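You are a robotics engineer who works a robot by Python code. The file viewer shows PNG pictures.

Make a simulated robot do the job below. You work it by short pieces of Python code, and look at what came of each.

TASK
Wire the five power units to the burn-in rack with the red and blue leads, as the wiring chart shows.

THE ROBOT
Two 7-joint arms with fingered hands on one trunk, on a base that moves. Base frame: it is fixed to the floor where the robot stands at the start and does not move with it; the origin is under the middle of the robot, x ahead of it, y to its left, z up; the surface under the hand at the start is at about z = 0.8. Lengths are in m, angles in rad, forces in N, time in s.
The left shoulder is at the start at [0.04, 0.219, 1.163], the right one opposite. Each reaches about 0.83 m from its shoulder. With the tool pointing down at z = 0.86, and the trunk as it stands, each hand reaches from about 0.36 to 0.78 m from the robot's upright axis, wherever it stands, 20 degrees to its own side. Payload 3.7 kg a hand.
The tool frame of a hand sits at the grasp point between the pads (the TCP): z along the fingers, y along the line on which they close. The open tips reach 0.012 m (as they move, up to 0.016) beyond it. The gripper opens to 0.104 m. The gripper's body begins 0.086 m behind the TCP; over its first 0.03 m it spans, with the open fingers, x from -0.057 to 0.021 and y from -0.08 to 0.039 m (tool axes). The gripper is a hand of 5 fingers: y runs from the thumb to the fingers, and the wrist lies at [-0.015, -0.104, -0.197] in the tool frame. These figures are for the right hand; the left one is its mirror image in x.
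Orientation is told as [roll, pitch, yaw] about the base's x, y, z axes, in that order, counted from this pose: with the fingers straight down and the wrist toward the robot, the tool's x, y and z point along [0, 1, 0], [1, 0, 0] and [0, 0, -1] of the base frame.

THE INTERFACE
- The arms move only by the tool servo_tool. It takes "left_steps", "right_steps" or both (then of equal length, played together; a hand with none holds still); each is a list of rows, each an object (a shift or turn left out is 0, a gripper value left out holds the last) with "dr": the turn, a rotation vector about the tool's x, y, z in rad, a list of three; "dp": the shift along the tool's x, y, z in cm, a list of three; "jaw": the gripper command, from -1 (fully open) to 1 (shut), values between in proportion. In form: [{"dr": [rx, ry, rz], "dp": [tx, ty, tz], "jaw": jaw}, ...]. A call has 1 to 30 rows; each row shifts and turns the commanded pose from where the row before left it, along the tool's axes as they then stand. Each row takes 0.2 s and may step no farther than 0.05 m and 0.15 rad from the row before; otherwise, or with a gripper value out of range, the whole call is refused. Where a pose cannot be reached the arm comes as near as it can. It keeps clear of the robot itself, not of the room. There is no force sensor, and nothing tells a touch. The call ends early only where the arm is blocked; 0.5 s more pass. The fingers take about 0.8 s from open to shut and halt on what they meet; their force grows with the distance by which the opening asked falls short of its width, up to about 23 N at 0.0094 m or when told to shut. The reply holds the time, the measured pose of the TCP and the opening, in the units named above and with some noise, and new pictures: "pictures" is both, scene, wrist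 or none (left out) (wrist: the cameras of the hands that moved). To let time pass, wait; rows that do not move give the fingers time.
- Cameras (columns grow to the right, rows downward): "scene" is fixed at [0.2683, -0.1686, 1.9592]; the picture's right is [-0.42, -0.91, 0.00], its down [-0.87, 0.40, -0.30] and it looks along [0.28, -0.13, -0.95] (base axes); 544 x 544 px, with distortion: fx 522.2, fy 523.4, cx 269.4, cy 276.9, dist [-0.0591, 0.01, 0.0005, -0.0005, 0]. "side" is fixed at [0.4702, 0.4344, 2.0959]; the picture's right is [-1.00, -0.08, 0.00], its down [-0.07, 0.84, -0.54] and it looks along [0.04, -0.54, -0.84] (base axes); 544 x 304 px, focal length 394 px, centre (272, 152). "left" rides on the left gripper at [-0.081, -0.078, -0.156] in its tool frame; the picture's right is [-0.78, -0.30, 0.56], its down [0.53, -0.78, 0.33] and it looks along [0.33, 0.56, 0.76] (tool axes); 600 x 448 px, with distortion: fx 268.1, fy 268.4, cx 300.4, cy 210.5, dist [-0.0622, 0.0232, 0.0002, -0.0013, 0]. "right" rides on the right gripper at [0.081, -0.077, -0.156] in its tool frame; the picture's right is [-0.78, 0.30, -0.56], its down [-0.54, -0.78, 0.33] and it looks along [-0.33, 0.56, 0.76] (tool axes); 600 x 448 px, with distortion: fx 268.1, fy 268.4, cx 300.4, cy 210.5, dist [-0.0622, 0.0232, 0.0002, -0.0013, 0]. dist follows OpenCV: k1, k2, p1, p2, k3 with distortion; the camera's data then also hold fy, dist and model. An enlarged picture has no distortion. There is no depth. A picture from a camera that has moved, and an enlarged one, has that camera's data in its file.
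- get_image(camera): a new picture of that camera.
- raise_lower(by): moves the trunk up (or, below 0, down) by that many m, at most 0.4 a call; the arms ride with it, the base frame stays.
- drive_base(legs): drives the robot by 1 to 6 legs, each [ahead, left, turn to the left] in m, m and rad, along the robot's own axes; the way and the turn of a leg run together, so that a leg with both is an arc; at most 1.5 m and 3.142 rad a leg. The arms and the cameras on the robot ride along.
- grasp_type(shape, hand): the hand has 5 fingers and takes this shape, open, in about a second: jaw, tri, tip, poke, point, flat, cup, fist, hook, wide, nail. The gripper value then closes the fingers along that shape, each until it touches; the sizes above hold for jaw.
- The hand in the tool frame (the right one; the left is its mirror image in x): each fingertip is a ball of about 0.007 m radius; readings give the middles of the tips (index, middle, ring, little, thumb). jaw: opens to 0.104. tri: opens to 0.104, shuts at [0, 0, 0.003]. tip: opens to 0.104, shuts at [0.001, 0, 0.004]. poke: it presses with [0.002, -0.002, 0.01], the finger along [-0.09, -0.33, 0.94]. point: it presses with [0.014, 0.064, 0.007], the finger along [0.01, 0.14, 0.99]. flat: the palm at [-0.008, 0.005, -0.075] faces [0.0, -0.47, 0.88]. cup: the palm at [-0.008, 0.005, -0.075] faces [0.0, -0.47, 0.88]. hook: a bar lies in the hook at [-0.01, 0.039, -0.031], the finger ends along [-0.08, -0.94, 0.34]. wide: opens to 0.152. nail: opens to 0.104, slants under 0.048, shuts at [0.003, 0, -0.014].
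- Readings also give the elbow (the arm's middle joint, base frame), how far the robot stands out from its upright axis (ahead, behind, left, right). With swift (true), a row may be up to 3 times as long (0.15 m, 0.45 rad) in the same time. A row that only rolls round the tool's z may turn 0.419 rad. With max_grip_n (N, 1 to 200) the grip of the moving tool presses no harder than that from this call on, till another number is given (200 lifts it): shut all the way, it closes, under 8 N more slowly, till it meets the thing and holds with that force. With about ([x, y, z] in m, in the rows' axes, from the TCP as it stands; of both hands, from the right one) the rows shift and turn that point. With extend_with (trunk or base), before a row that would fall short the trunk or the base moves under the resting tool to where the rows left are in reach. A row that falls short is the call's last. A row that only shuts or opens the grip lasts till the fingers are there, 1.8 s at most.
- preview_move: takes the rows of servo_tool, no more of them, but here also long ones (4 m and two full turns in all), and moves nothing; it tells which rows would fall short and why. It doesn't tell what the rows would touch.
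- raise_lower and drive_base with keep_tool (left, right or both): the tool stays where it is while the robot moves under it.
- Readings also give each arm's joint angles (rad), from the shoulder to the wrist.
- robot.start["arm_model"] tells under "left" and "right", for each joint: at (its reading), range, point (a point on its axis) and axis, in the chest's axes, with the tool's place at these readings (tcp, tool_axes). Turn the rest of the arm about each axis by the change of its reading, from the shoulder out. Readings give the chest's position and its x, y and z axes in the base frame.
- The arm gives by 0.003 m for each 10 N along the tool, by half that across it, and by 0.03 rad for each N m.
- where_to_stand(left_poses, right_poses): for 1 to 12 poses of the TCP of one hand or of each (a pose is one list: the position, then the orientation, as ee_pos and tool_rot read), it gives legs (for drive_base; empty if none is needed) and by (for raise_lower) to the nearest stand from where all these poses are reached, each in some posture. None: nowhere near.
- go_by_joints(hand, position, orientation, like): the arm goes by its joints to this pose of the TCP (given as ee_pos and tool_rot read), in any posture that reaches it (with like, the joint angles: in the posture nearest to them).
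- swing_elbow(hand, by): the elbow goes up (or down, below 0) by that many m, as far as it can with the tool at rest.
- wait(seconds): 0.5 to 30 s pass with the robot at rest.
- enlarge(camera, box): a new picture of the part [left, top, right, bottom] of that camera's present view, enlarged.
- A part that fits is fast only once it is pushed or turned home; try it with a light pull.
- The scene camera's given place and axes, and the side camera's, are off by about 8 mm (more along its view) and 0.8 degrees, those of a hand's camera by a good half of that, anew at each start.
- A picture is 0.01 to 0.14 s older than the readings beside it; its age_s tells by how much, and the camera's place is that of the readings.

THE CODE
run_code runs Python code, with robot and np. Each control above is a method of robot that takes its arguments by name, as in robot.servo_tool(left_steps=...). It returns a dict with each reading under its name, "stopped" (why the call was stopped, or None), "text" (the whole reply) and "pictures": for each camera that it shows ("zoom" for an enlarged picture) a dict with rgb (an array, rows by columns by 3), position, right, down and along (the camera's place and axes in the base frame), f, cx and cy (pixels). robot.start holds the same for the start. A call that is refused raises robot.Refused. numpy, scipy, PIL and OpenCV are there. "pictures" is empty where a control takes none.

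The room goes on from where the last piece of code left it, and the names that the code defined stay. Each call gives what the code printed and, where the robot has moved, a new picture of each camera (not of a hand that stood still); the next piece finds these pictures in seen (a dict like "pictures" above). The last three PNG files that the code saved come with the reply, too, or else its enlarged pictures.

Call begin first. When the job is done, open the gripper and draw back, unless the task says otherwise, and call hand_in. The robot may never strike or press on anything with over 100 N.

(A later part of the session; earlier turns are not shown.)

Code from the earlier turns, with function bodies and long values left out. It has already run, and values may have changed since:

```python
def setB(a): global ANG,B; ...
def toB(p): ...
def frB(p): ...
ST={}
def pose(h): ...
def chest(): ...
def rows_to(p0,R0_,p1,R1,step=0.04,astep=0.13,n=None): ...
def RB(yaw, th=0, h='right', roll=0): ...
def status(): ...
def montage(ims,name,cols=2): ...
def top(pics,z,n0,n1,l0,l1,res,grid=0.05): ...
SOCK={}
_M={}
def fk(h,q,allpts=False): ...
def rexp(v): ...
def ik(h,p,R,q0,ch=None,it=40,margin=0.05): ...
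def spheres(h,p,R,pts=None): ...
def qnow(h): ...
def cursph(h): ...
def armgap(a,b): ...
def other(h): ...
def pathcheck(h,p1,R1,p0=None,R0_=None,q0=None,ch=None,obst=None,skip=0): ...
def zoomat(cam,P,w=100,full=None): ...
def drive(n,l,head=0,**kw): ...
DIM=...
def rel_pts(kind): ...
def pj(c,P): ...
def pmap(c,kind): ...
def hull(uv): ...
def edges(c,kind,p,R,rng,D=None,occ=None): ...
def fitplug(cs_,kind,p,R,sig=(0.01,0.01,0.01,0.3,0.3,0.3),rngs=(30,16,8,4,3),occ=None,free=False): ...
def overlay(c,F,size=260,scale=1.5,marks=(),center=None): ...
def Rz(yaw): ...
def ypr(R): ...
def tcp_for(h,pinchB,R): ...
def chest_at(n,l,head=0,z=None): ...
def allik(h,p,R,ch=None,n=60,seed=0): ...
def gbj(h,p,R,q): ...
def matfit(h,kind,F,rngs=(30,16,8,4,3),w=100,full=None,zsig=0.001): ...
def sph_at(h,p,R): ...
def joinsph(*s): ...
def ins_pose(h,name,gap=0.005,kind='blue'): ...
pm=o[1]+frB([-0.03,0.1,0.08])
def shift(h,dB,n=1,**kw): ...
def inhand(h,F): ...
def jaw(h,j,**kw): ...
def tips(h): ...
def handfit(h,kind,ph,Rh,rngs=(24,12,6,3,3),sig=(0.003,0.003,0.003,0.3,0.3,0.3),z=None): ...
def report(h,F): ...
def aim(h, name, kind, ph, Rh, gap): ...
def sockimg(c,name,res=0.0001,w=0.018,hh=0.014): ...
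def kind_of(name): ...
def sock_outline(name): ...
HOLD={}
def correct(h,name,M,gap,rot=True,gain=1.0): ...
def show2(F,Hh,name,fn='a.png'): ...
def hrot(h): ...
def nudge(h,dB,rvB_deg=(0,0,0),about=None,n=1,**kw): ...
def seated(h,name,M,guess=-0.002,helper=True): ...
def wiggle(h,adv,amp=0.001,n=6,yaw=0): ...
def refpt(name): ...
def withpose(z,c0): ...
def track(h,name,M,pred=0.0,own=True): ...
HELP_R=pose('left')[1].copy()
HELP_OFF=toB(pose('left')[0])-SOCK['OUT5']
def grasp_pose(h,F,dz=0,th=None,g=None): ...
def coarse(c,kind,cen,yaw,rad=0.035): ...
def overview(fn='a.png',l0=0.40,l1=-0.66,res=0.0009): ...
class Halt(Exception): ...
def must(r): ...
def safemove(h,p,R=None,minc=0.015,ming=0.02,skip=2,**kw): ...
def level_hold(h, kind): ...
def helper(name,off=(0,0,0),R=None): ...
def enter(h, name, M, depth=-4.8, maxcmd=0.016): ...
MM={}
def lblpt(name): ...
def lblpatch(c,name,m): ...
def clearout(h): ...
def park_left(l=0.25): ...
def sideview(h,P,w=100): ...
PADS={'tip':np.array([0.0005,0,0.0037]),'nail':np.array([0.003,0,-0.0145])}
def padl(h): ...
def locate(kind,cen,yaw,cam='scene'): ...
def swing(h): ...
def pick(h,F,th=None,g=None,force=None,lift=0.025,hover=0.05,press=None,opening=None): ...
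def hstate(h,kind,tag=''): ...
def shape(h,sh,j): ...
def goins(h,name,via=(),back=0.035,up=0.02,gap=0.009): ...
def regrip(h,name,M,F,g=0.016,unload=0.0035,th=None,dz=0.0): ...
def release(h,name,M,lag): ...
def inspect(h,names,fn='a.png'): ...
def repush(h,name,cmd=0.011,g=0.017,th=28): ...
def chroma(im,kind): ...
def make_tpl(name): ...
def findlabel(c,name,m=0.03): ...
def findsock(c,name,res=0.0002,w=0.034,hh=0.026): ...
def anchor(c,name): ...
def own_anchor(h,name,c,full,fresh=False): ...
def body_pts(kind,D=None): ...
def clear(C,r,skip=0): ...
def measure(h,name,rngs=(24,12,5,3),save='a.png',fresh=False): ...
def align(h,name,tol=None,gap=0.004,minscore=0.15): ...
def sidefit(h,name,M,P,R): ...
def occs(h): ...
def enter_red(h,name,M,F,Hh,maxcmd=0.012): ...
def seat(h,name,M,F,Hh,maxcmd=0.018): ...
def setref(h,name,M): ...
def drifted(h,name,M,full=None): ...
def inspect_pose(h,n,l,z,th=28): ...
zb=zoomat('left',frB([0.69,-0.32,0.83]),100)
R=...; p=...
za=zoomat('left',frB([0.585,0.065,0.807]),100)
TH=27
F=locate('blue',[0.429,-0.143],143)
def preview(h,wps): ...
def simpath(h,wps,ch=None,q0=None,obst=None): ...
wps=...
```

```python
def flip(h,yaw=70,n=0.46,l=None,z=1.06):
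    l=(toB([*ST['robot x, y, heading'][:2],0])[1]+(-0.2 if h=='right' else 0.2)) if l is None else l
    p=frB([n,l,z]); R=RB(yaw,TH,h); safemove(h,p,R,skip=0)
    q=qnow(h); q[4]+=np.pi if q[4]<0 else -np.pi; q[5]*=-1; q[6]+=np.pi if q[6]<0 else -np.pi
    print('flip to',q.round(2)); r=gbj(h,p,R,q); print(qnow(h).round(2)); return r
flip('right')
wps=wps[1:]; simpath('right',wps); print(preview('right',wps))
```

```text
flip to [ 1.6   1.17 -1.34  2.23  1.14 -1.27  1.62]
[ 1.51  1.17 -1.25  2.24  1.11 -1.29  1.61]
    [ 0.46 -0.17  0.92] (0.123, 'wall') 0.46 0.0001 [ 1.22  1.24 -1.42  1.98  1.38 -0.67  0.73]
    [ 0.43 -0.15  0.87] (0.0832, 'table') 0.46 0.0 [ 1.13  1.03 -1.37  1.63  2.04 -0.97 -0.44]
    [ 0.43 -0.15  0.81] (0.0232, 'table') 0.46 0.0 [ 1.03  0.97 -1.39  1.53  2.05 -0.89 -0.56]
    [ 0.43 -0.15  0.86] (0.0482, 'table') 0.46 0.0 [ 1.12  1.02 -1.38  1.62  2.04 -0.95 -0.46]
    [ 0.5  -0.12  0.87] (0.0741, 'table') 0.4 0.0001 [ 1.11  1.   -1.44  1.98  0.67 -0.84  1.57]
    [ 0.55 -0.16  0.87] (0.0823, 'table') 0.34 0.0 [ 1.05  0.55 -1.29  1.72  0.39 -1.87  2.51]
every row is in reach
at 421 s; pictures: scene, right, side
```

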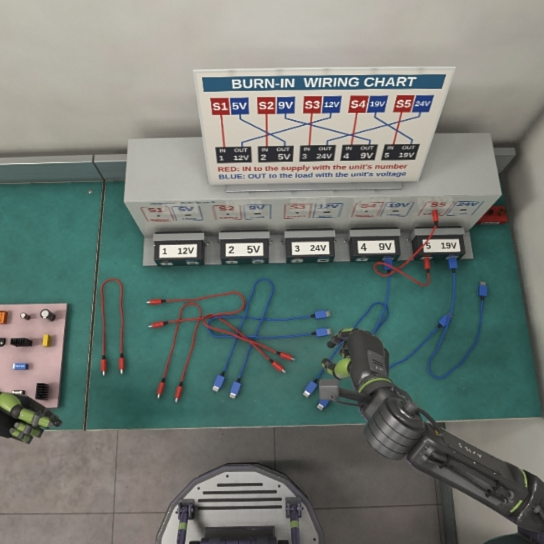

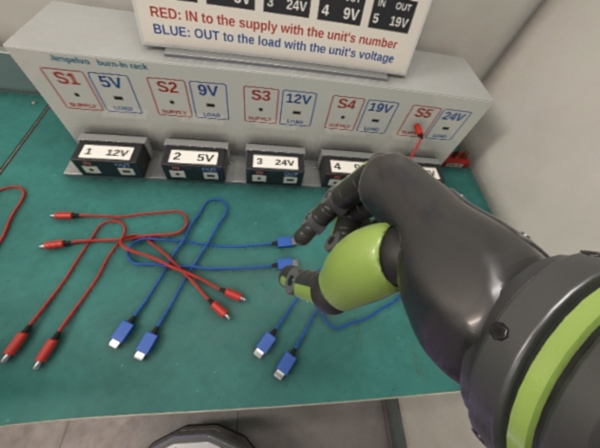

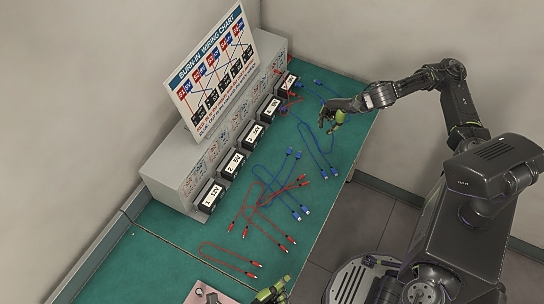

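```python
safemove('right',*wps[0]); H=pick('right',F,th=27)
safemove('right',frB([0.47,-0.11,0.865]),RB(80,TH),step=0.02,astep=0.08); safemove('right',frB([0.505,-0.16,0.87]),RB(15,TH),step=0.02,astep=0.08)
print(tips('right')); r=drive(0.145,0.02,0); print(tips('right'))
goins('right','OUT3'); helper('OUT3'); M=align('right','OUT3'); status()
```

```text
mat fit [ 0.4168 -0.1384  0.8051] [141.9   0.4  -0.6] [134] [0.17]
mat fit [ 0.4159 -0.1375  0.8056] [142.1   0.4  -0.5] [145] [0.22]
pad-shoulder in plug axes [-12.3   2.5   4.9] pad z 0.8099
plug [ 0.4143 -0.139   0.8271] ypr [143.7   0.3  -1.9] n [102] [0.21] idx in plug [-12.5 -13.4   2.8] thumb [-13.1  16.    5.4] gap 0.011
gap 0.0128 idx [0.0015 0.0129 0.0034] th [ 0.0017 -0.0146  0.003 ]
gap 0.0128 idx [0.0015 0.0129 0.0034] th [ 0.0017 -0.0146  0.003 ]
anchor score 0.96 [-0.7  1.5 -0.8]
plug [ 0.6958 -0.1848  0.8258] ypr [-2.6 -1.4 -0.5] n [94] [0.28] idx in plug [-13.4 -12.3   3.9] thumb [-13.2  14.6   5.7] gap 0.0115
OUT3  tip [-7.95  0.03 -3.66] ypr [-0.1 -1.8 -0.9] n [88, 55] [0.27, 0.28] shifts [-0.6  1.  -0.5] [-0.1  0.6 -1.6] [0.5, 0.45] ph [ 9.1  0.1 15.5]
OUT3  tip [-5.11  0.16  0.71] ypr [-1.7 -2.1 -0.3] n [88, 45] [0.32, 0.45] shifts [ 0.4  1.8 -0.8] [-0.   0.6 -1.5] [0.45, 0.42] ph [ 7.9  0.5 14.7]
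OUT3  tip [-4.21 -0.73  0.38] ypr [-2.1 -1.5  0.5] n [86, 52] [0.34, 0.33] shifts [-1.5  1.4 -0.8] [-0.1  0.6 -1.4] [0.35, 0.41] ph [ 9.5  0.6 13.9]
OUT3  tip [-4.31 -0.33  0.21] ypr [-2.  -1.8  1.1] n [87, 52] [0.32, 0.29] shifts [-1.6  1.4 -0.8] [-0.1  0.6 -1.5] [0.35, 0.41] ph [ 9.6  0.7 13.9]
left B [0.5504 0.0277 0.91  ] z [-0.34 -0.92  0.18] x [-0.94  0.33 -0.12] gap 0.0075 tip elb [0.387 0.437 1.019] q [ 0.93  0.74 -1.26  1.61  2.2  -1.02  1.58]
right B [ 0.6849 -0.1854  0.8361] z [ 0.46 -0.01 -0.89] x [ 0.89 -0.03  0.46] gap 0.0126 tip elb [ 0.448 -0.335  1.051] q [ 1.16  0.5  -1.53  1.64  0.56 -1.9   2.85]
base B [0.144  0.0231] head -0.0 chest z 1.1643 t 446.2
at 446 s; pictures: scene, right, left, side, a.png
```

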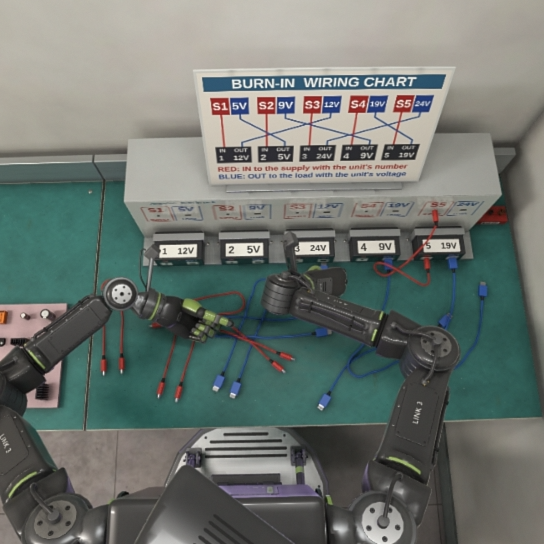

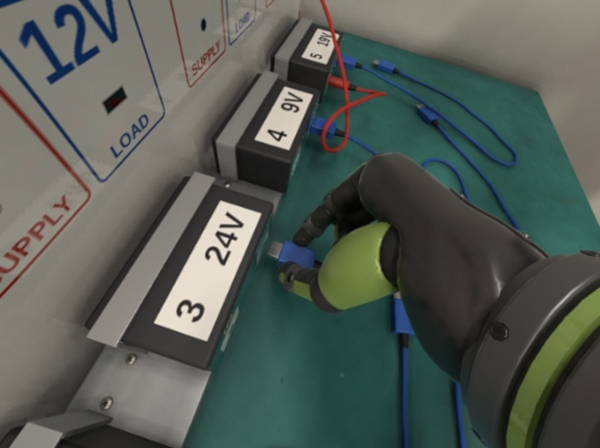

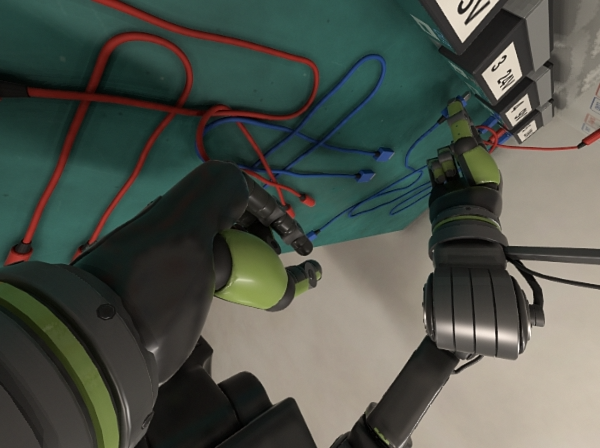

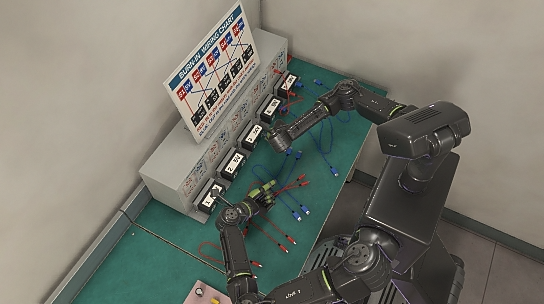

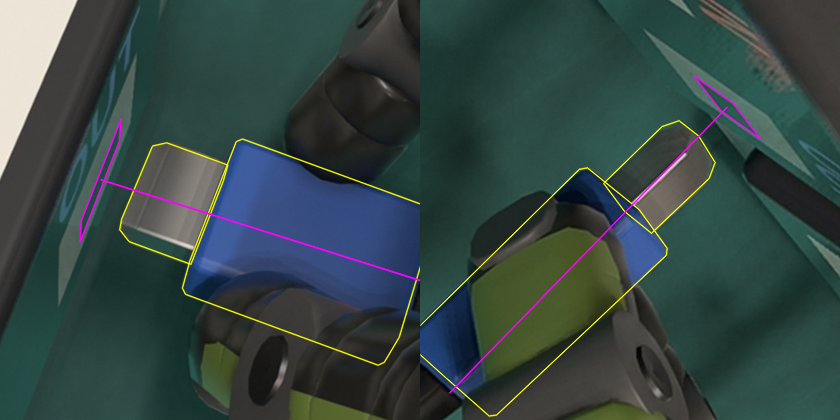

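```python
def finish_blue(h,name,th=None):
    M=MM[name]; F,Hh=enter(h,name,M); F,Hh=regrip(h,name,M,F,g=0.017,th=th); F,Hh,lag=seat(h,name,M,F,Hh)
    release(h,name,M,lag); F,_=track(h,name,M,own=False); return F
F=finish_blue('right','OUT3'); clearout('right'); inspect('right',['OUT3'])
```

```text
sh [-8.8  0.1 -0.6] pitch -3.6 [56] drift [ 0.  0. -0.] | own yaw -2.5 pad-sh [-12.5   1.1   4.6] [93] | tcp [ 687.4 -184.9  836.3] gap 0.0127
  sh [-7.3  0.1 -0.5] pitch -2.9 [56] drift [-0.3  0.1  0.2] | own yaw -0.6 pad-sh [-11.7  -0.9   4.5] [102] | tcp [ 690.3 -185.7  836.3] gap 0.0124
  sh [-6.6  0.2 -0.6] pitch -2.9 [57] drift [-0.7  0.2  0.5] | own yaw 0.3 pad-sh [-10.9   0.1   4.3] [96] | tcp [ 692.5 -184.8  835.8] gap 0.0119
  sh [-5.1  0.2 -0.3] pitch -2.3 [53] drift [-0.7  0.2  0.5] | own yaw 2.7 pad-sh [-9.5  0.8  4.5] [76] | tcp [ 695.5 -184.8  836. ] gap 0.0122
  sh [-4.2  0.3 -0.2] pitch -2.7 [52] drift [-0.5 -0.1  0.8] | own yaw 2.8 pad-sh [-9.3  1.   4.5] [76] | tcp [ 695.2 -184.7  837. ] gap 0.0122
  sh [-4.   0.3 -0.3] pitch -3.4 [63] drift [ 0.4 -0.3  0.1] | own yaw 0.5 pad-sh [-17.4  -2.6   0.3] [201] | tcp [ 688.  -187.8  831.2] gap 0.0314
  sh [-4.1  0.3 -0.1] pitch -2.8 [63] drift [ 0.5 -0.4  0. ] | own yaw 1.2 pad-sh [-15.5  -1.1  -0.4] [116] | tcp [ 690.4 -186.4  830.8] gap 0.0133
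  sh [-4.3  0.3 -0.2] pitch -2.7 [56] drift [-0.2 -0.1  0.4] | own yaw 3.9 pad-sh [-15.8   0.5  -0.3] [100] | tcp [ 689.5 -186.3  832.1] gap 0.0129
  sh [-4.5  0.3  0.2] pitch -1.4 [50] drift [-0.3 -0.2  0.7] | own yaw 6.1 pad-sh [-13.5  -0.6  -0.3] [99] | tcp [ 691.9 -186.8  831.7] gap 0.0129
  sh [-4.4  0.3  0. ] pitch -2.4 [54] drift [-0.5 -0.1  0.8] | own yaw 5.7 pad-sh [-11.7   0.4   0. ] [93] | tcp [ 693.  -185.8  831.3] gap 0.0128
  sh [-0.8  0.3  0.1] pitch -2.6 [55] drift [-0.1 -0.3  0.5] | own yaw 3.4 pad-sh [-14.1   0.5  -0.6] [98] | tcp [ 696.  -184.   831.9] gap 0.0124
  sh [-0.2  0.4  0.3] pitch -1.9 [57] drift [-0.5 -0.1  0.8] | own yaw 0.7 pad-sh [-12.7   0.9  -0.2] [97] | tcp [ 696.6 -184.4  832.2] gap 0.0124
cmd 0.012 lag 8.1
  sh [-0.2  0.5  0.2] pitch -1.3 [57] drift [ 0.4 -0.3  0.1]  | tcp [ 693.4 -185.   836. ] gap 0.0312
NOTE: right hand out of reach, approached as far as the arm can row 2 (row 2: joint 6, 7 at its end (1 is at the shoulder); short by 0.013 m and 0.0 rad)
Traceback (most recent call last):
  File "code82", line 4, in <module>
    F=finish_blue('right','OUT3'); clearout('right'); inspect('right',['OUT3'])
                                   ~~~~~~~~^^^^^^^^^
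  File "code50", line 2, in clearout
    must(nudge(h,[-0.008,0,0.028],n=3)); must(nudge(h,[-0.04,0,0.06],n=3))
                                         ~~~~^^^^^^^^^^^^^^^^^^^^^^^^^^^^^
  File "code41", line 24, in must
    if r['odd']: raise Halt('move fell short or stopped')
                 ^^^^^^^^^^^^^^^^^^^^^^^^^^^^^^^^^^^^^^^^
Halt: move fell short or stopped
at 462 s; pictures: scene, right, side, a.png, b.png
```

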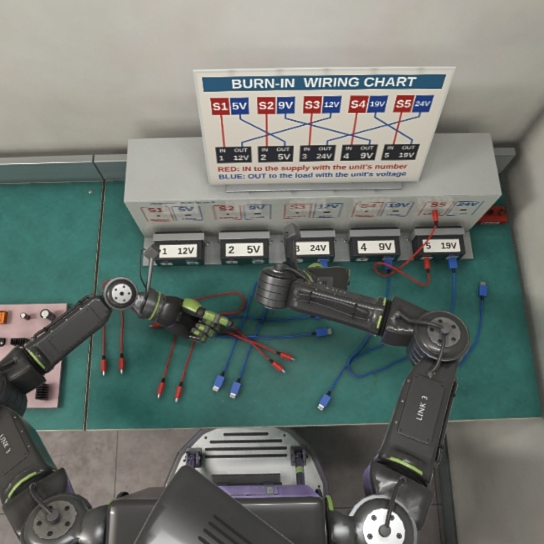

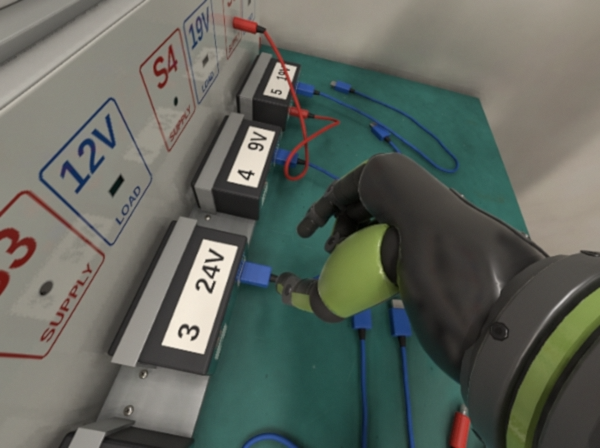

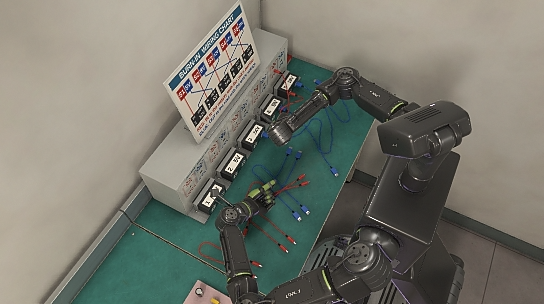

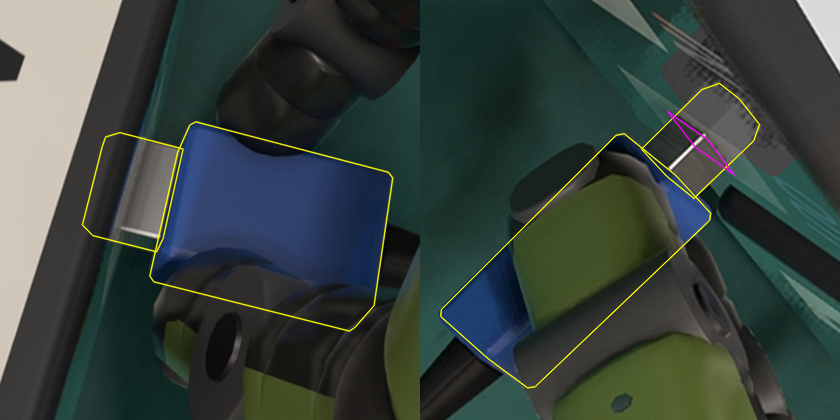

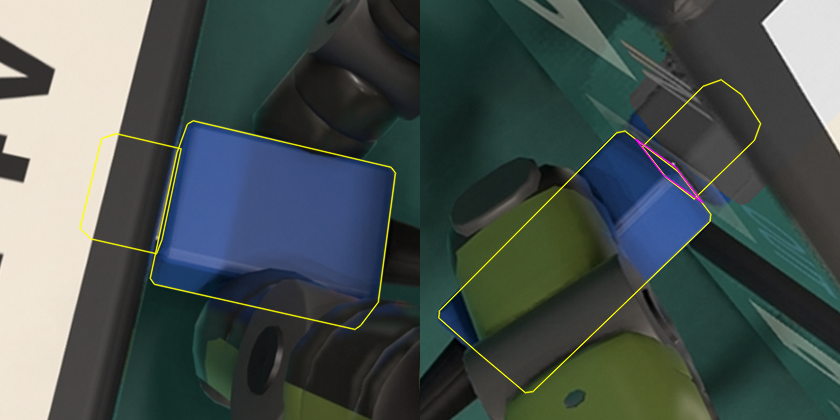

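```python
inspect('right',['OUT3'],'b.png')
safemove('right',frB([0.62,-0.22,0.94]),RB(30,TH),skip=0); park_left(0.3)
def margin(h,q): rg=_M[h][7]; return float(np.min(np.minimum(q-rg[:,0],rg[:,1]-q)*np.array([1,1,1,0.5,1,1,1])))
SEEDS=[np.array(x) for x in ([1.5,0.9,-2.0,1.5,-2.3,1.4,-0.5],[1.3,0.5,-1.6,1.4,-2.4,1.7,-0.5],[1.7,0.4,-2.2,1.4,-1.9,1.5,-0.5])]
HSEED=[np.array([1.06,0.2,-1.44,1.3,2.1,-0.8,1.8])]
def bestik(h,p,R,ch,seeds):
    best=(-1,None)
    for q0 in seeds:
        q,e,pts=ik(h,p,R,q0,ch,it=25,margin=0.02)
        if e<1e-3 and margin(h,q)>best[0]: best=(margin(h,q),q,toB(pts[3]))
    return best
def mirrorR(R): 
    Mb=np.diag([1,-1,1.]); return B@Mb@B.T@R@np.diag([-1,1,1.])
def evalbase(h,name,bs,zc=1.163):
    ch=chest_at(*bs,zc); sg=1 if h=='right' else -1; kind=kind_of(name); R=RB(-3*sg,20 if kind=='red' else 28,h); pad=PADS['nail' if kind=='red' else 'tip']*[sg,1,1]
    a=bestik(h,frB(SOCK[name]-[0.012,0,0])-R@pad,R,ch,SEEDS); b=bestik(h,frB(SOCK[name]-[0.06,0,-0.02])-R@pad,R,ch,SEEDS)
    off=(HELP_OFF+([-0.03,0,0] if name[0] not in 'IO' else 0))*[1,sg,1]
    c=bestik(other(h),frB(SOCK[name]+off),HELP_R if h=='right' else mirrorR(HELP_R),ch,HSEED)
    return round(min(a[0],b[0]),2),round(c[0],2)
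for nm in ['IN2','S2','OUT1','IN1','S1']:
    print(nm,'R:',[(bs,evalbase('right',nm,bs)) for bs in [(0.17,0.06,0),(0.12,0.12,0),(0.06,0.25,0),(0.055,0.4,0),(0.055,0.35,12)]])
    print(nm,'L:',[(bs,evalbase('left',nm,bs)) for bs in [(0.15,-0.1,0),(0.15,-0.05,0),(0.15,0.0,0)]])
for nm in ['OUT2','9V','IN3','S3','12V','IN4','S4','19V','24V']:
    print(nm,'R:',[(bs,evalbase('right',nm,bs)) for bs in [(0.17,0.06,0),(0.145,0.02,0),(0.15,-0.03,0)]])
```

```text
camera at [ 0.6799 -0.106   1.07  ]
IN2 R: [((0.17, 0.06, 0), (0.28, 0.44)), ((0.12, 0.12, 0), (0.37, 0.5)), ((0.06, 0.25, 0), (0.4, 0.56)), ((0.055, 0.4, 0), (0.46, 0.44)), ((0.055, 0.35, 12), (0.48, 0.26))]
IN2 L: [((0.15, -0.1, 0), (0.36, 0.46)), ((0.15, -0.05, 0), (0.32, 0.48)), ((0.15, 0.0, 0), (0.24, 0.44))]
S2 R: [((0.17, 0.06, 0), (0.21, 0.41)), ((0.12, 0.12, 0), (0.29, 0.46)), ((0.06, 0.25, 0), (-1, 0.5)), ((0.055, 0.4, 0), (0.08, 0.36)), ((0.055, 0.35, 12), (0.44, -1))]
S2 L: [((0.15, -0.1, 0), (0.32, 0.47)), ((0.15, -0.05, 0), (0.29, 0.44)), ((0.15, 0.0, 0), (0.14, 0.42))]
OUT1 R: [((0.17, 0.06, 0), (0.09, 0.39)), ((0.12, 0.12, 0), (0.2, 0.45)), ((0.06, 0.25, 0), (0.41, 0.53)), ((0.055, 0.4, 0), (0.46, 0.52)), ((0.055, 0.35, 12), (0.35, 0.35))]
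OUT1 L: [((0.15, -0.1, 0), (0.33, 0.45)), ((0.15, -0.05, 0), (0.35, 0.45)), ((0.15, 0.0, 0), (0.31, 0.47))]
IN1 R: [((0.17, 0.06, 0), (-1, 0.32)), ((0.12, 0.12, 0), (-1, 0.38)), ((0.06, 0.25, 0), (0.16, 0.5)), ((0.055, 0.4, 0), (0.41, 0.54)), ((0.055, 0.35, 12), (0.35, 0.36))]
IN1 L: [((0.15, -0.1, 0), (0.31, 0.46)), ((0.15, -0.05, 0), (0.34, 0.45)), ((0.15, 0.0, 0), (0.39, 0.45))]
S1 R: [((0.17, 0.06, 0), (-1, 0.16)), ((0.12, 0.12, 0), (-1, 0.23)), ((0.06, 0.25, 0), (-1, 0.4)), ((0.055, 0.4, 0), (-1, 0.48)), ((0.055, 0.35, 12), (0.36, 0.22))]
S1 L: [((0.15, -0.1, 0), (0.4, 0.49)), ((0.15, -0.05, 0), (0.41, 0.48)), ((0.15, 0.0, 0), (0.36, 0.48))]
OUT2 R: [((0.17, 0.06, 0), (0.28, 0.43)), ((0.145, 0.02, 0), (0.28, 0.47)), ((0.15, -0.03, 0), (0.2, 0.43))]
9V R: [((0.17, 0.06, 0), (0.27, 0.45)), ((0.145, 0.02, 0), (0.28, 0.44)), ((0.15, -0.03, 0), (0.17, 0.42))]
IN3 R: [((0.17, 0.06, 0), (0.37, 0.4)), ((0.145, 0.02, 0), (0.39, 0.47)), ((0.15, -0.03, 0), (0.34, 0.48))]
S3 R: [((0.17, 0.06, 0), (0.35, 0.43)), ((0.145, 0.02, 0), (0.35, 0.49)), ((0.15, -0.03, 0), (0.3, 0.45))]
12V R: [((0.17, 0.06, 0), (0.39, 0.43)), ((0.145, 0.02, 0), (0.4, 0.49)), ((0.15, -0.03, 0), (0.35, 0.48))]
IN4 R: [((0.17, 0.06, 0), (0.33, 0.45)), ((0.145, 0.02, 0), (0.35, 0.48)), ((0.15, -0.03, 0), (0.32, 0.45))]
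S4 R: [((0.17, 0.06, 0), (0.34, 0.48)), ((0.145, 0.02, 0), (0.39, 0.51)), ((0.15, -0.03, 0), (0.42, 0.48))]
19V R: [((0.17, 0.06, 0), (0.38, 0.53)), ((0.145, 0.02, 0), (0.4, 0.56)), ((0.15, -0.03, 0), (0.34, 0.51))]
24V R: [((0.17, 0.06, 0), (0.5, 0.18)), ((0.145, 0.02, 0), (0.51, 0.27)), ((0.15, -0.03, 0), (0.46, 0.45))]
at 466 s; pictures: scene, right, left, side, b.png
```

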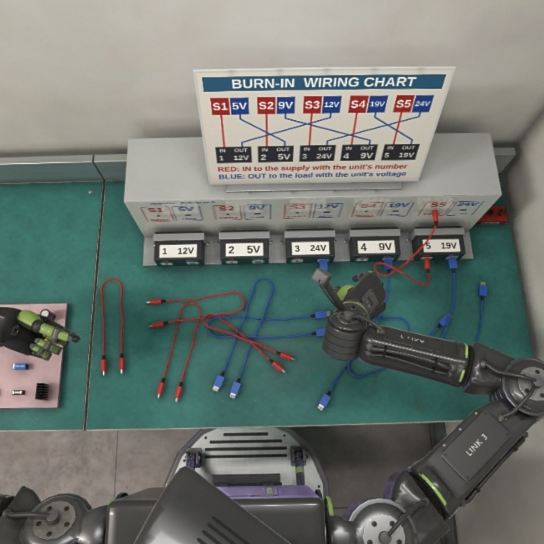

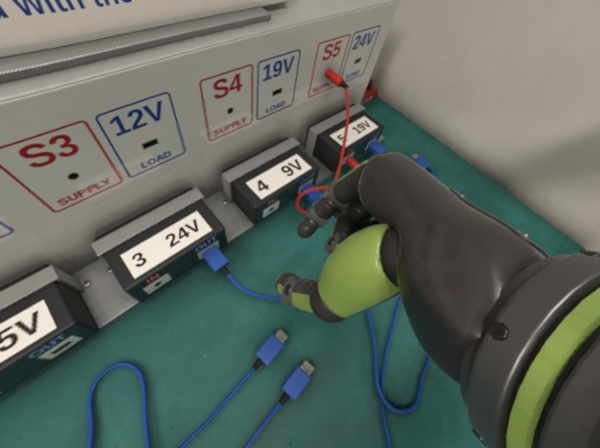

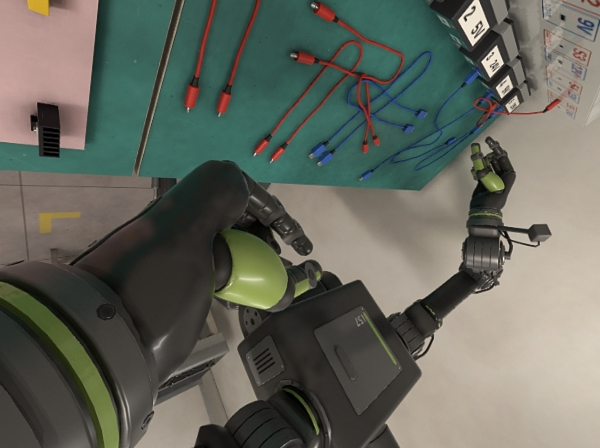

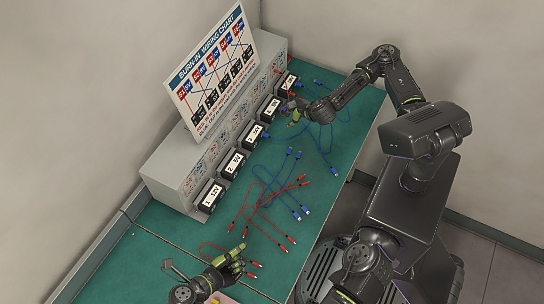

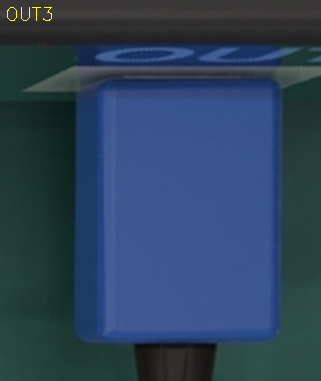

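```python
def jointcheck(h,q1):
    q0=qnow(h); cp,cR=chest(); ob=cursph(other(h)); cm=(9,''); gm=9
    for t in np.linspace(0,1,25):
        P,RR,pts,_=fk(h,q0+(q1-q0)*t,True); sp=spheres(h,cp+cR@P,cR@RR,cp+pts@cR.T); cm=min(cm,clear(*sp)); gm=min(gm,armgap(sp,ob))
    return cm,round(gm,3)
def flip(h,yaw=70,n=None,l=None,z=1.08):
    b=toB([*ST['robot x, y, heading'][:2],0]); sg=1 if h=='right' else -1
    p=frB([b[0]+0.46 if n is None else n,b[1]-0.2*sg if l is None else l,z]); R=RB(yaw*sg,25,h); safemove(h,p,R,skip=0)
    q=qnow(h); q[4]+=np.pi if q[4]<0 else -np.pi; q[5]*=-1; q[6]+=np.pi if q[6]<0 else -np.pi
    c,g=jointcheck(h,q); print('flip to',q.round(2),c,g)
    if c[0]<0.05 or g<0.08: raise Halt('flip clearance')
    r=gbj(h,p,R,q); return r
flip('right'); TH=20
safemove('left',frB([0.42,0.50,1.08]),HELP_R,skip=0)
F=locate('red',[0.63,0.2],90); shape('right','nail',0.62)
wps=[grasp_pose('right',F,0.10),grasp_pose('right',F,0.0),(frB([0.62,0.15,0.865]),RB(70,TH)),(frB([0.64,0.0,0.875]),RB(0,TH)),(frB([0.635,-0.25,0.875]),RB(0,TH))]
simpath('right',wps); print(preview('right',wps)); status()
```

```text
flip to [ 1.78  1.16 -1.48  2.24 -1.95  1.28 -1.5 ] (0.1158, 'wall') 0.352
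Traceback (most recent call last):
  File "code84", line 14, in <module>
    safemove('left',frB([0.42,0.50,1.08]),HELP_R,skip=0)
    ~~~~~~~~^^^^^^^^^^^^^^^^^^^^^^^^^^^^^^^^^^^^^^^^^^^^
  File "code41", line 31, in safemove
    if not t.startswith('every row'): raise Halt('reach: '+t[:500])
                                      ^^^^^^^^^^^^^^^^^^^^^^^^^^^^^
Halt: reach: left hand would fall short: row 5, 6 (row 5: joint 6 at its end (1 is at the shoulder); short by 0.021 m and 0.0 rad; the last pose is in reach with the trunk moved by 0.05 m; with extend_with the robot looks for a place from which the rows are in reach)
left fingertips at the last pose, as now bent (base frame): [[0.581, 0.289, 1.073], [0.608, 0.335, 1.076], [0.602, 0.352, 1.075], [0.598, 0.366, 1.073], [0.581, 0.295, 1.091]]
at 473 s; pictures: scene, right, side
```

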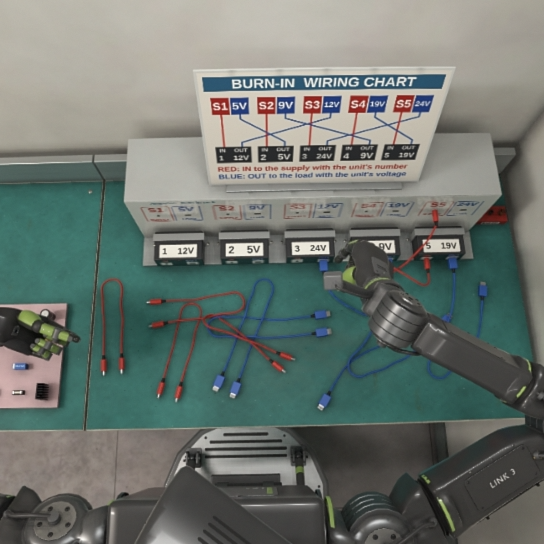

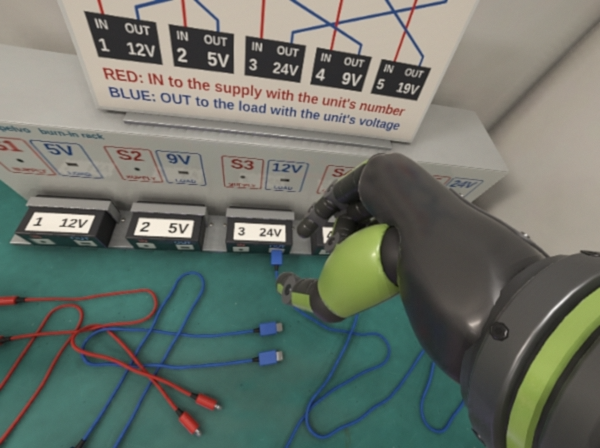

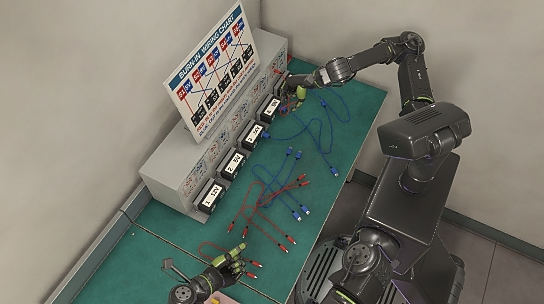

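```python
def park_far(l=0.50): safemove('left',frB([0.60,l,1.08]),rexp([0,0,np.radians(45)])@HELP_R,skip=0)
park_far()
F=locate('red',[0.63,0.2],90); shape('right','nail',0.62)
wps=[grasp_pose('right',F,0.10),grasp_pose('right',F,0.0),(frB([0.62,0.15,0.865]),RB(70,TH)),(frB([0.64,0.0,0.875]),RB(10,TH)),(frB([0.635,-0.25,0.875]),RB(0,TH))]
simpath('right',wps); print(preview('right',wps)); status()
```

```text
located [0.6275 0.2142 0.8059] [94.7 -0.   0. ] [42] [0.8]
    [0.63 0.2  0.89] (0.0706, 'units') 0.25 0.0 [ 1.44 -0.01 -1.71  1.5  -2.38  1.1  -1.37]
    [0.63 0.2  0.79] (0.0082, 'table') 0.25 0.0 [ 1.26 -0.05 -1.82  1.34 -2.56  0.95 -1.31]
    [0.62 0.15 0.86] (0.0262, 'table') 0.26 0.0 [ 1.34  0.01 -1.71  1.61 -2.54  1.46 -0.96]
    [0.64 0.   0.88] (0.0633, 'units') 0.28 0.0 [ 1.4   0.06 -1.72  1.52 -2.21  1.96 -0.2 ]
    [ 0.64 -0.25  0.88] (0.0784, 'units') 0.35 0.0 [ 1.45  0.75 -1.78  1.89 -2.28  1.82 -0.28]
every row is in reach
left B [0.5999 0.5006 1.0795] z [ 0.41 -0.89  0.18] x [-0.89 -0.43 -0.12] gap 0.0075 tip elb [0.218 0.556 1.156] q [ 0.92  1.52 -0.93  1.15  2.66 -1.44  1.48]
right B [ 0.6033 -0.1757  1.0783] z [ 0.15  0.4  -0.91] x [0.31 0.85 0.43] gap 0.0206 nail elb [ 0.323 -0.479  1.196] q [ 1.78  1.15 -1.47  2.24 -1.94  1.29 -1.51]
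base B [0.144  0.0231] head -0.0 chest z 1.1629 t 478.2
at 478 s; pictures: scene, right, left, side, 1419_zoom.png
```

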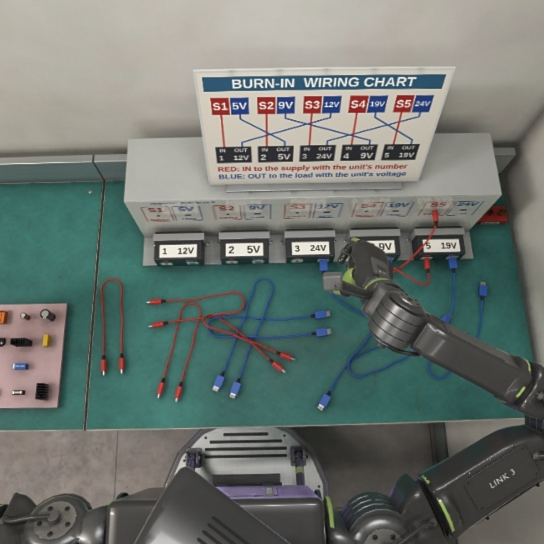

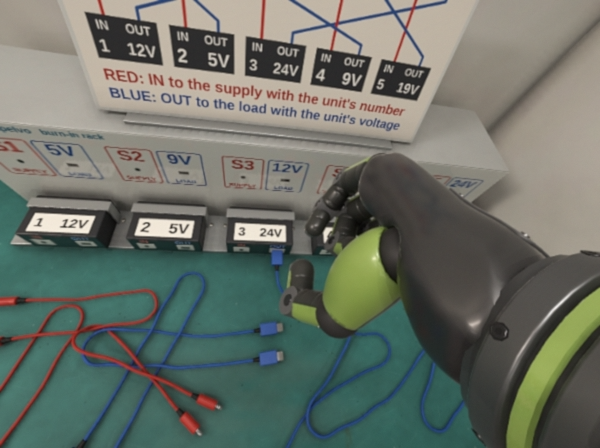

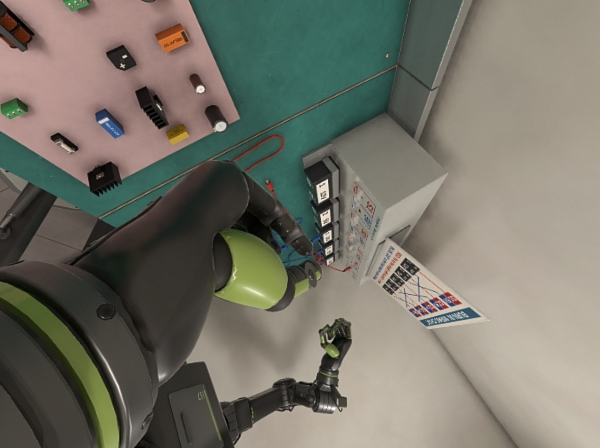

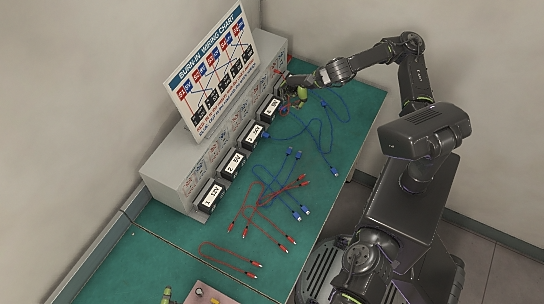

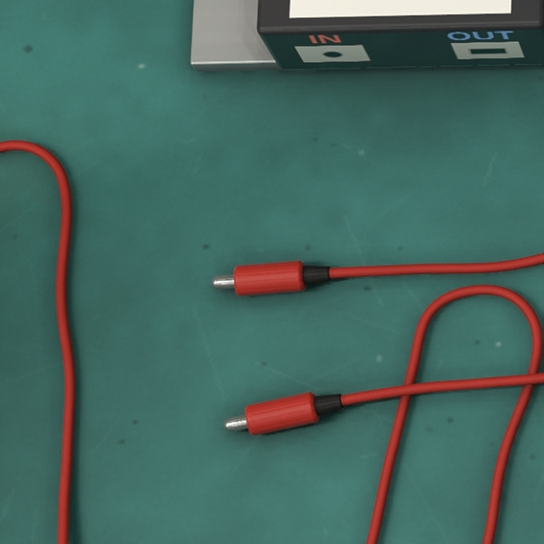

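```python
safemove('right',*wps[0]); H=pick('right',F,th=20,force=5,press=0.0015,g=0.0135,opening=0.64)
for pv,Rv in [(frB([0.63,0.15,0.88]),RB(75,TH)),(frB([0.655,0.0,0.93]),RB(35,TH)),(frB([0.65,-0.14,0.91]),RB(5,TH)),(frB([0.64,-0.24,0.87]),RB(0,TH))]:
    safemove('right',pv,Rv,step=0.02,astep=0.08); print(tips('right'))
overview('b.png')
```

```text
mat fit [0.6287 0.2138 0.803 ] [92.8  0.9 -0. ] [94] [0.27]
mat fit [0.6294 0.2142 0.8021] [93.2  0.6  0. ] [94] [0.34]
pad-shoulder in plug axes [-12.8   0.4   6. ] pad z 0.8072
plug [0.6277 0.2122 0.8252] ypr [95.1  0.9 -0. ] n [93] [0.4] idx in plug [-11.9 -10.9   5.2] thumb [-12.   12.6   6.2] gap 0.0067
gap 0.0067 idx [ 0.0032  0.0102 -0.0139] th [ 0.0025 -0.0133 -0.0151]
gap 0.0067 idx [ 0.0032  0.0102 -0.0139] th [ 0.0025 -0.0133 -0.0151]
gap 0.0067 idx [ 0.0032  0.0102 -0.0139] th [ 0.0025 -0.0133 -0.0151]
gap 0.0067 idx [ 0.0026  0.0088 -0.0133] th [ 0.0026 -0.013  -0.0164]
at 497 s; pictures: scene, right, side, a.png, b.png
```

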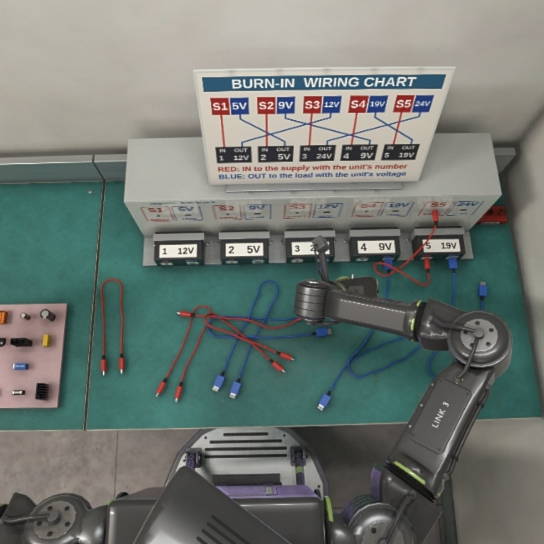

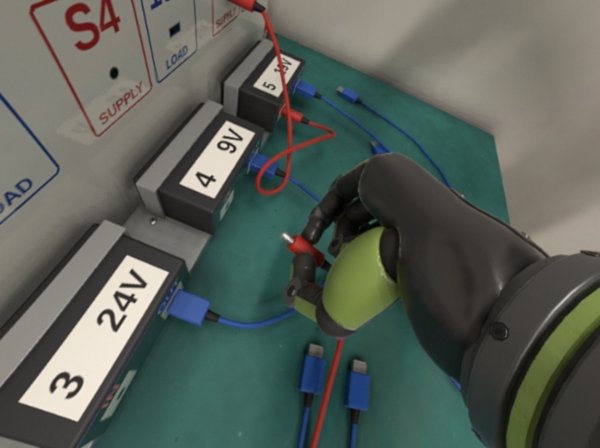

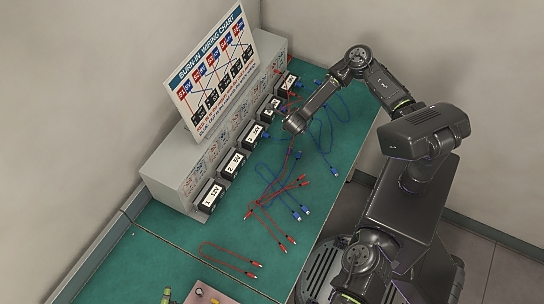

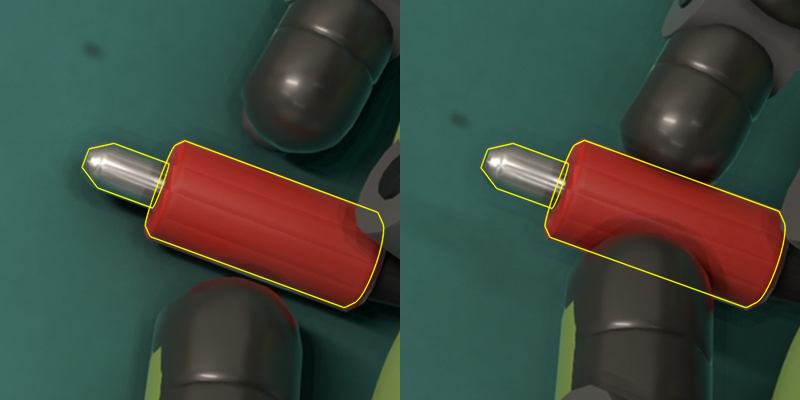

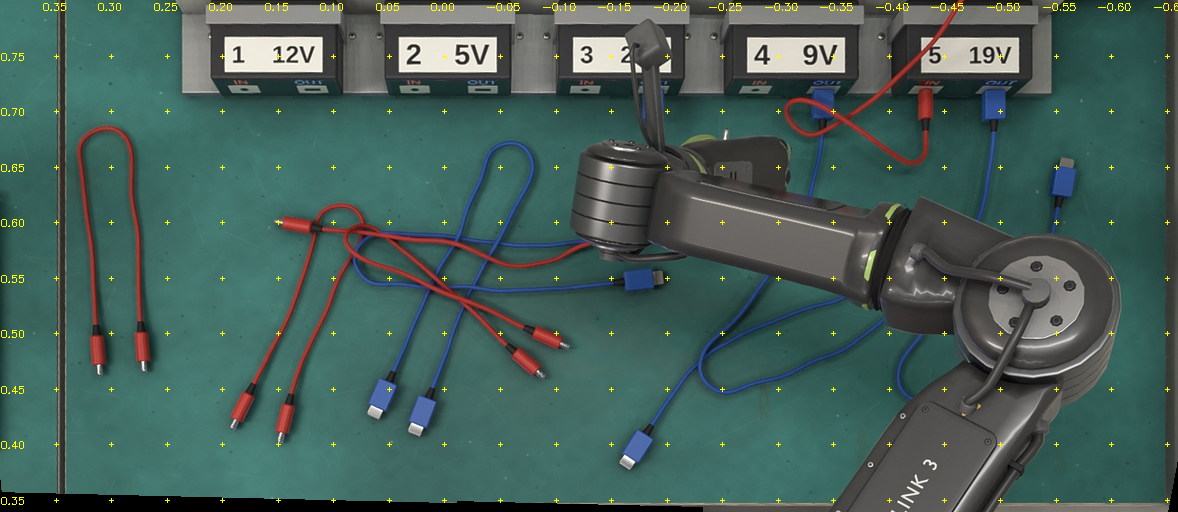

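```python
DIM['red'].update(w=0.00578,t=0.00578,L=0.0257)
helper('IN4',off=[-0.02,0.03,0.02])
p,R=pose('right'); P=p+R@HOLD['right'][0]
za=zoomat('right',P-0.01*B[:,0],130); zb=zoomat('left',P-0.02*B[:,0],100)
H=fitplug([za,zb],'red',P,R@HOLD['right'][1],sig=(0.003,0.003,0.003,0.01,0.3,0.3),rngs=(40,24,12,6,3),occ=occs('right')); report('right',H)
montage([overlay(za,H,440,1.0),overlay(zb,H,440,1.0)],'a.png')
```

```text
plug [ 0.6509 -0.2415  0.8824] ypr [ -6.4 -17.2   0.9] n [71, 26] [0.29, 0.62] idx in plug [-10.9  -9.8   5. ] thumb [-12.9  11.5   6.9] gap 0.0066
at 505 s; pictures: scene, left, side, a.png
```

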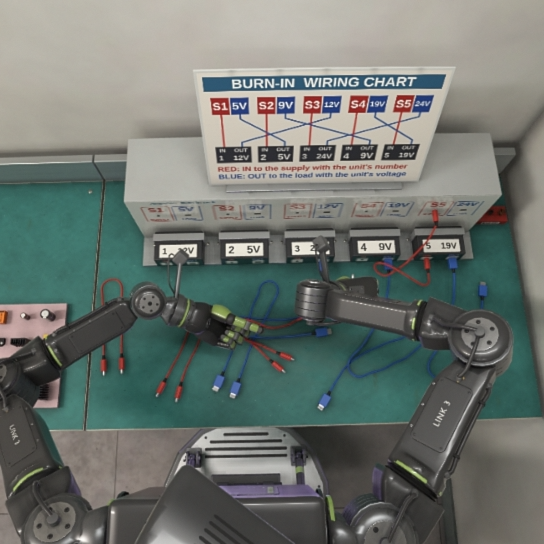

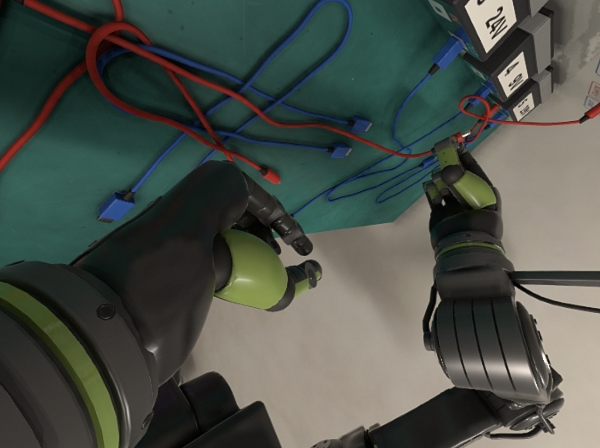

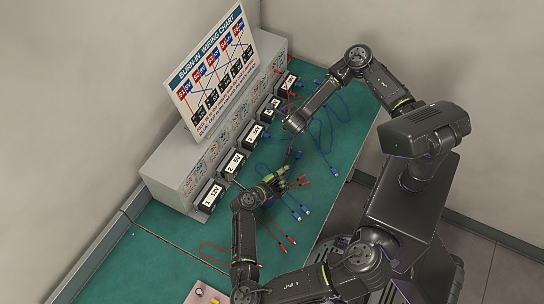

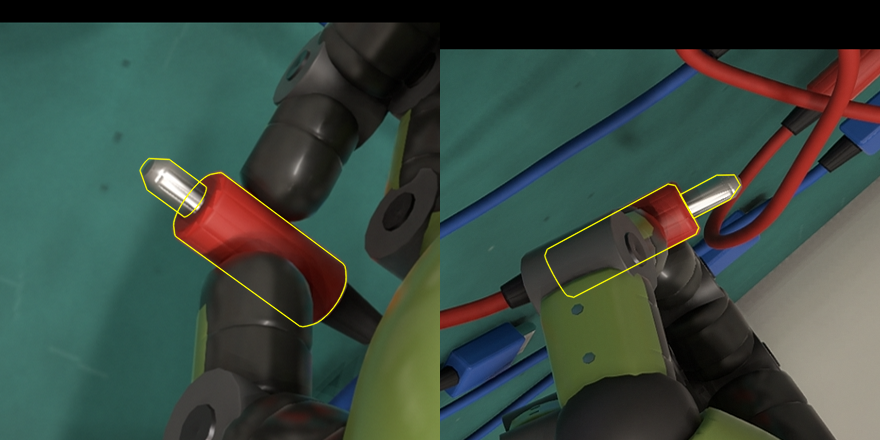

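```python
HOLD['right']=inhand('right',H); park_far(0.42)
jaw('right',1,max_grip_n=8)
safemove('right',frB([0.625,-0.28,0.85]),RB(-30,TH),step=0.008,astep=0.05); print(tips('right'))
za=zoomat('scene',frB([0.58,0.05,0.805]),91); a=top([za],0.806,0.50,0.66,0.17,-0.06,0.0004,0.02)
safemove('right',frB([0.62,-0.33,0.85]),RB(-35,TH),step=0.008,astep=0.05); print(tips('right'))
za=zoomat('scene',frB([0.58,0.05,0.805]),91); b=top([za],0.806,0.50,0.66,0.17,-0.06,0.0004,0.02)
montage([a,b],'a.png')
```

```text
gap 0.0000 idx [ 0.0041  0.0056 -0.0126] th [ 0.0027 -0.008  -0.0141]
gap 0.0000 idx [ 0.0038  0.0032 -0.0134] th [ 0.0017 -0.0066 -0.0155]
at 517 s; pictures: scene, right, left, side, a.png
```

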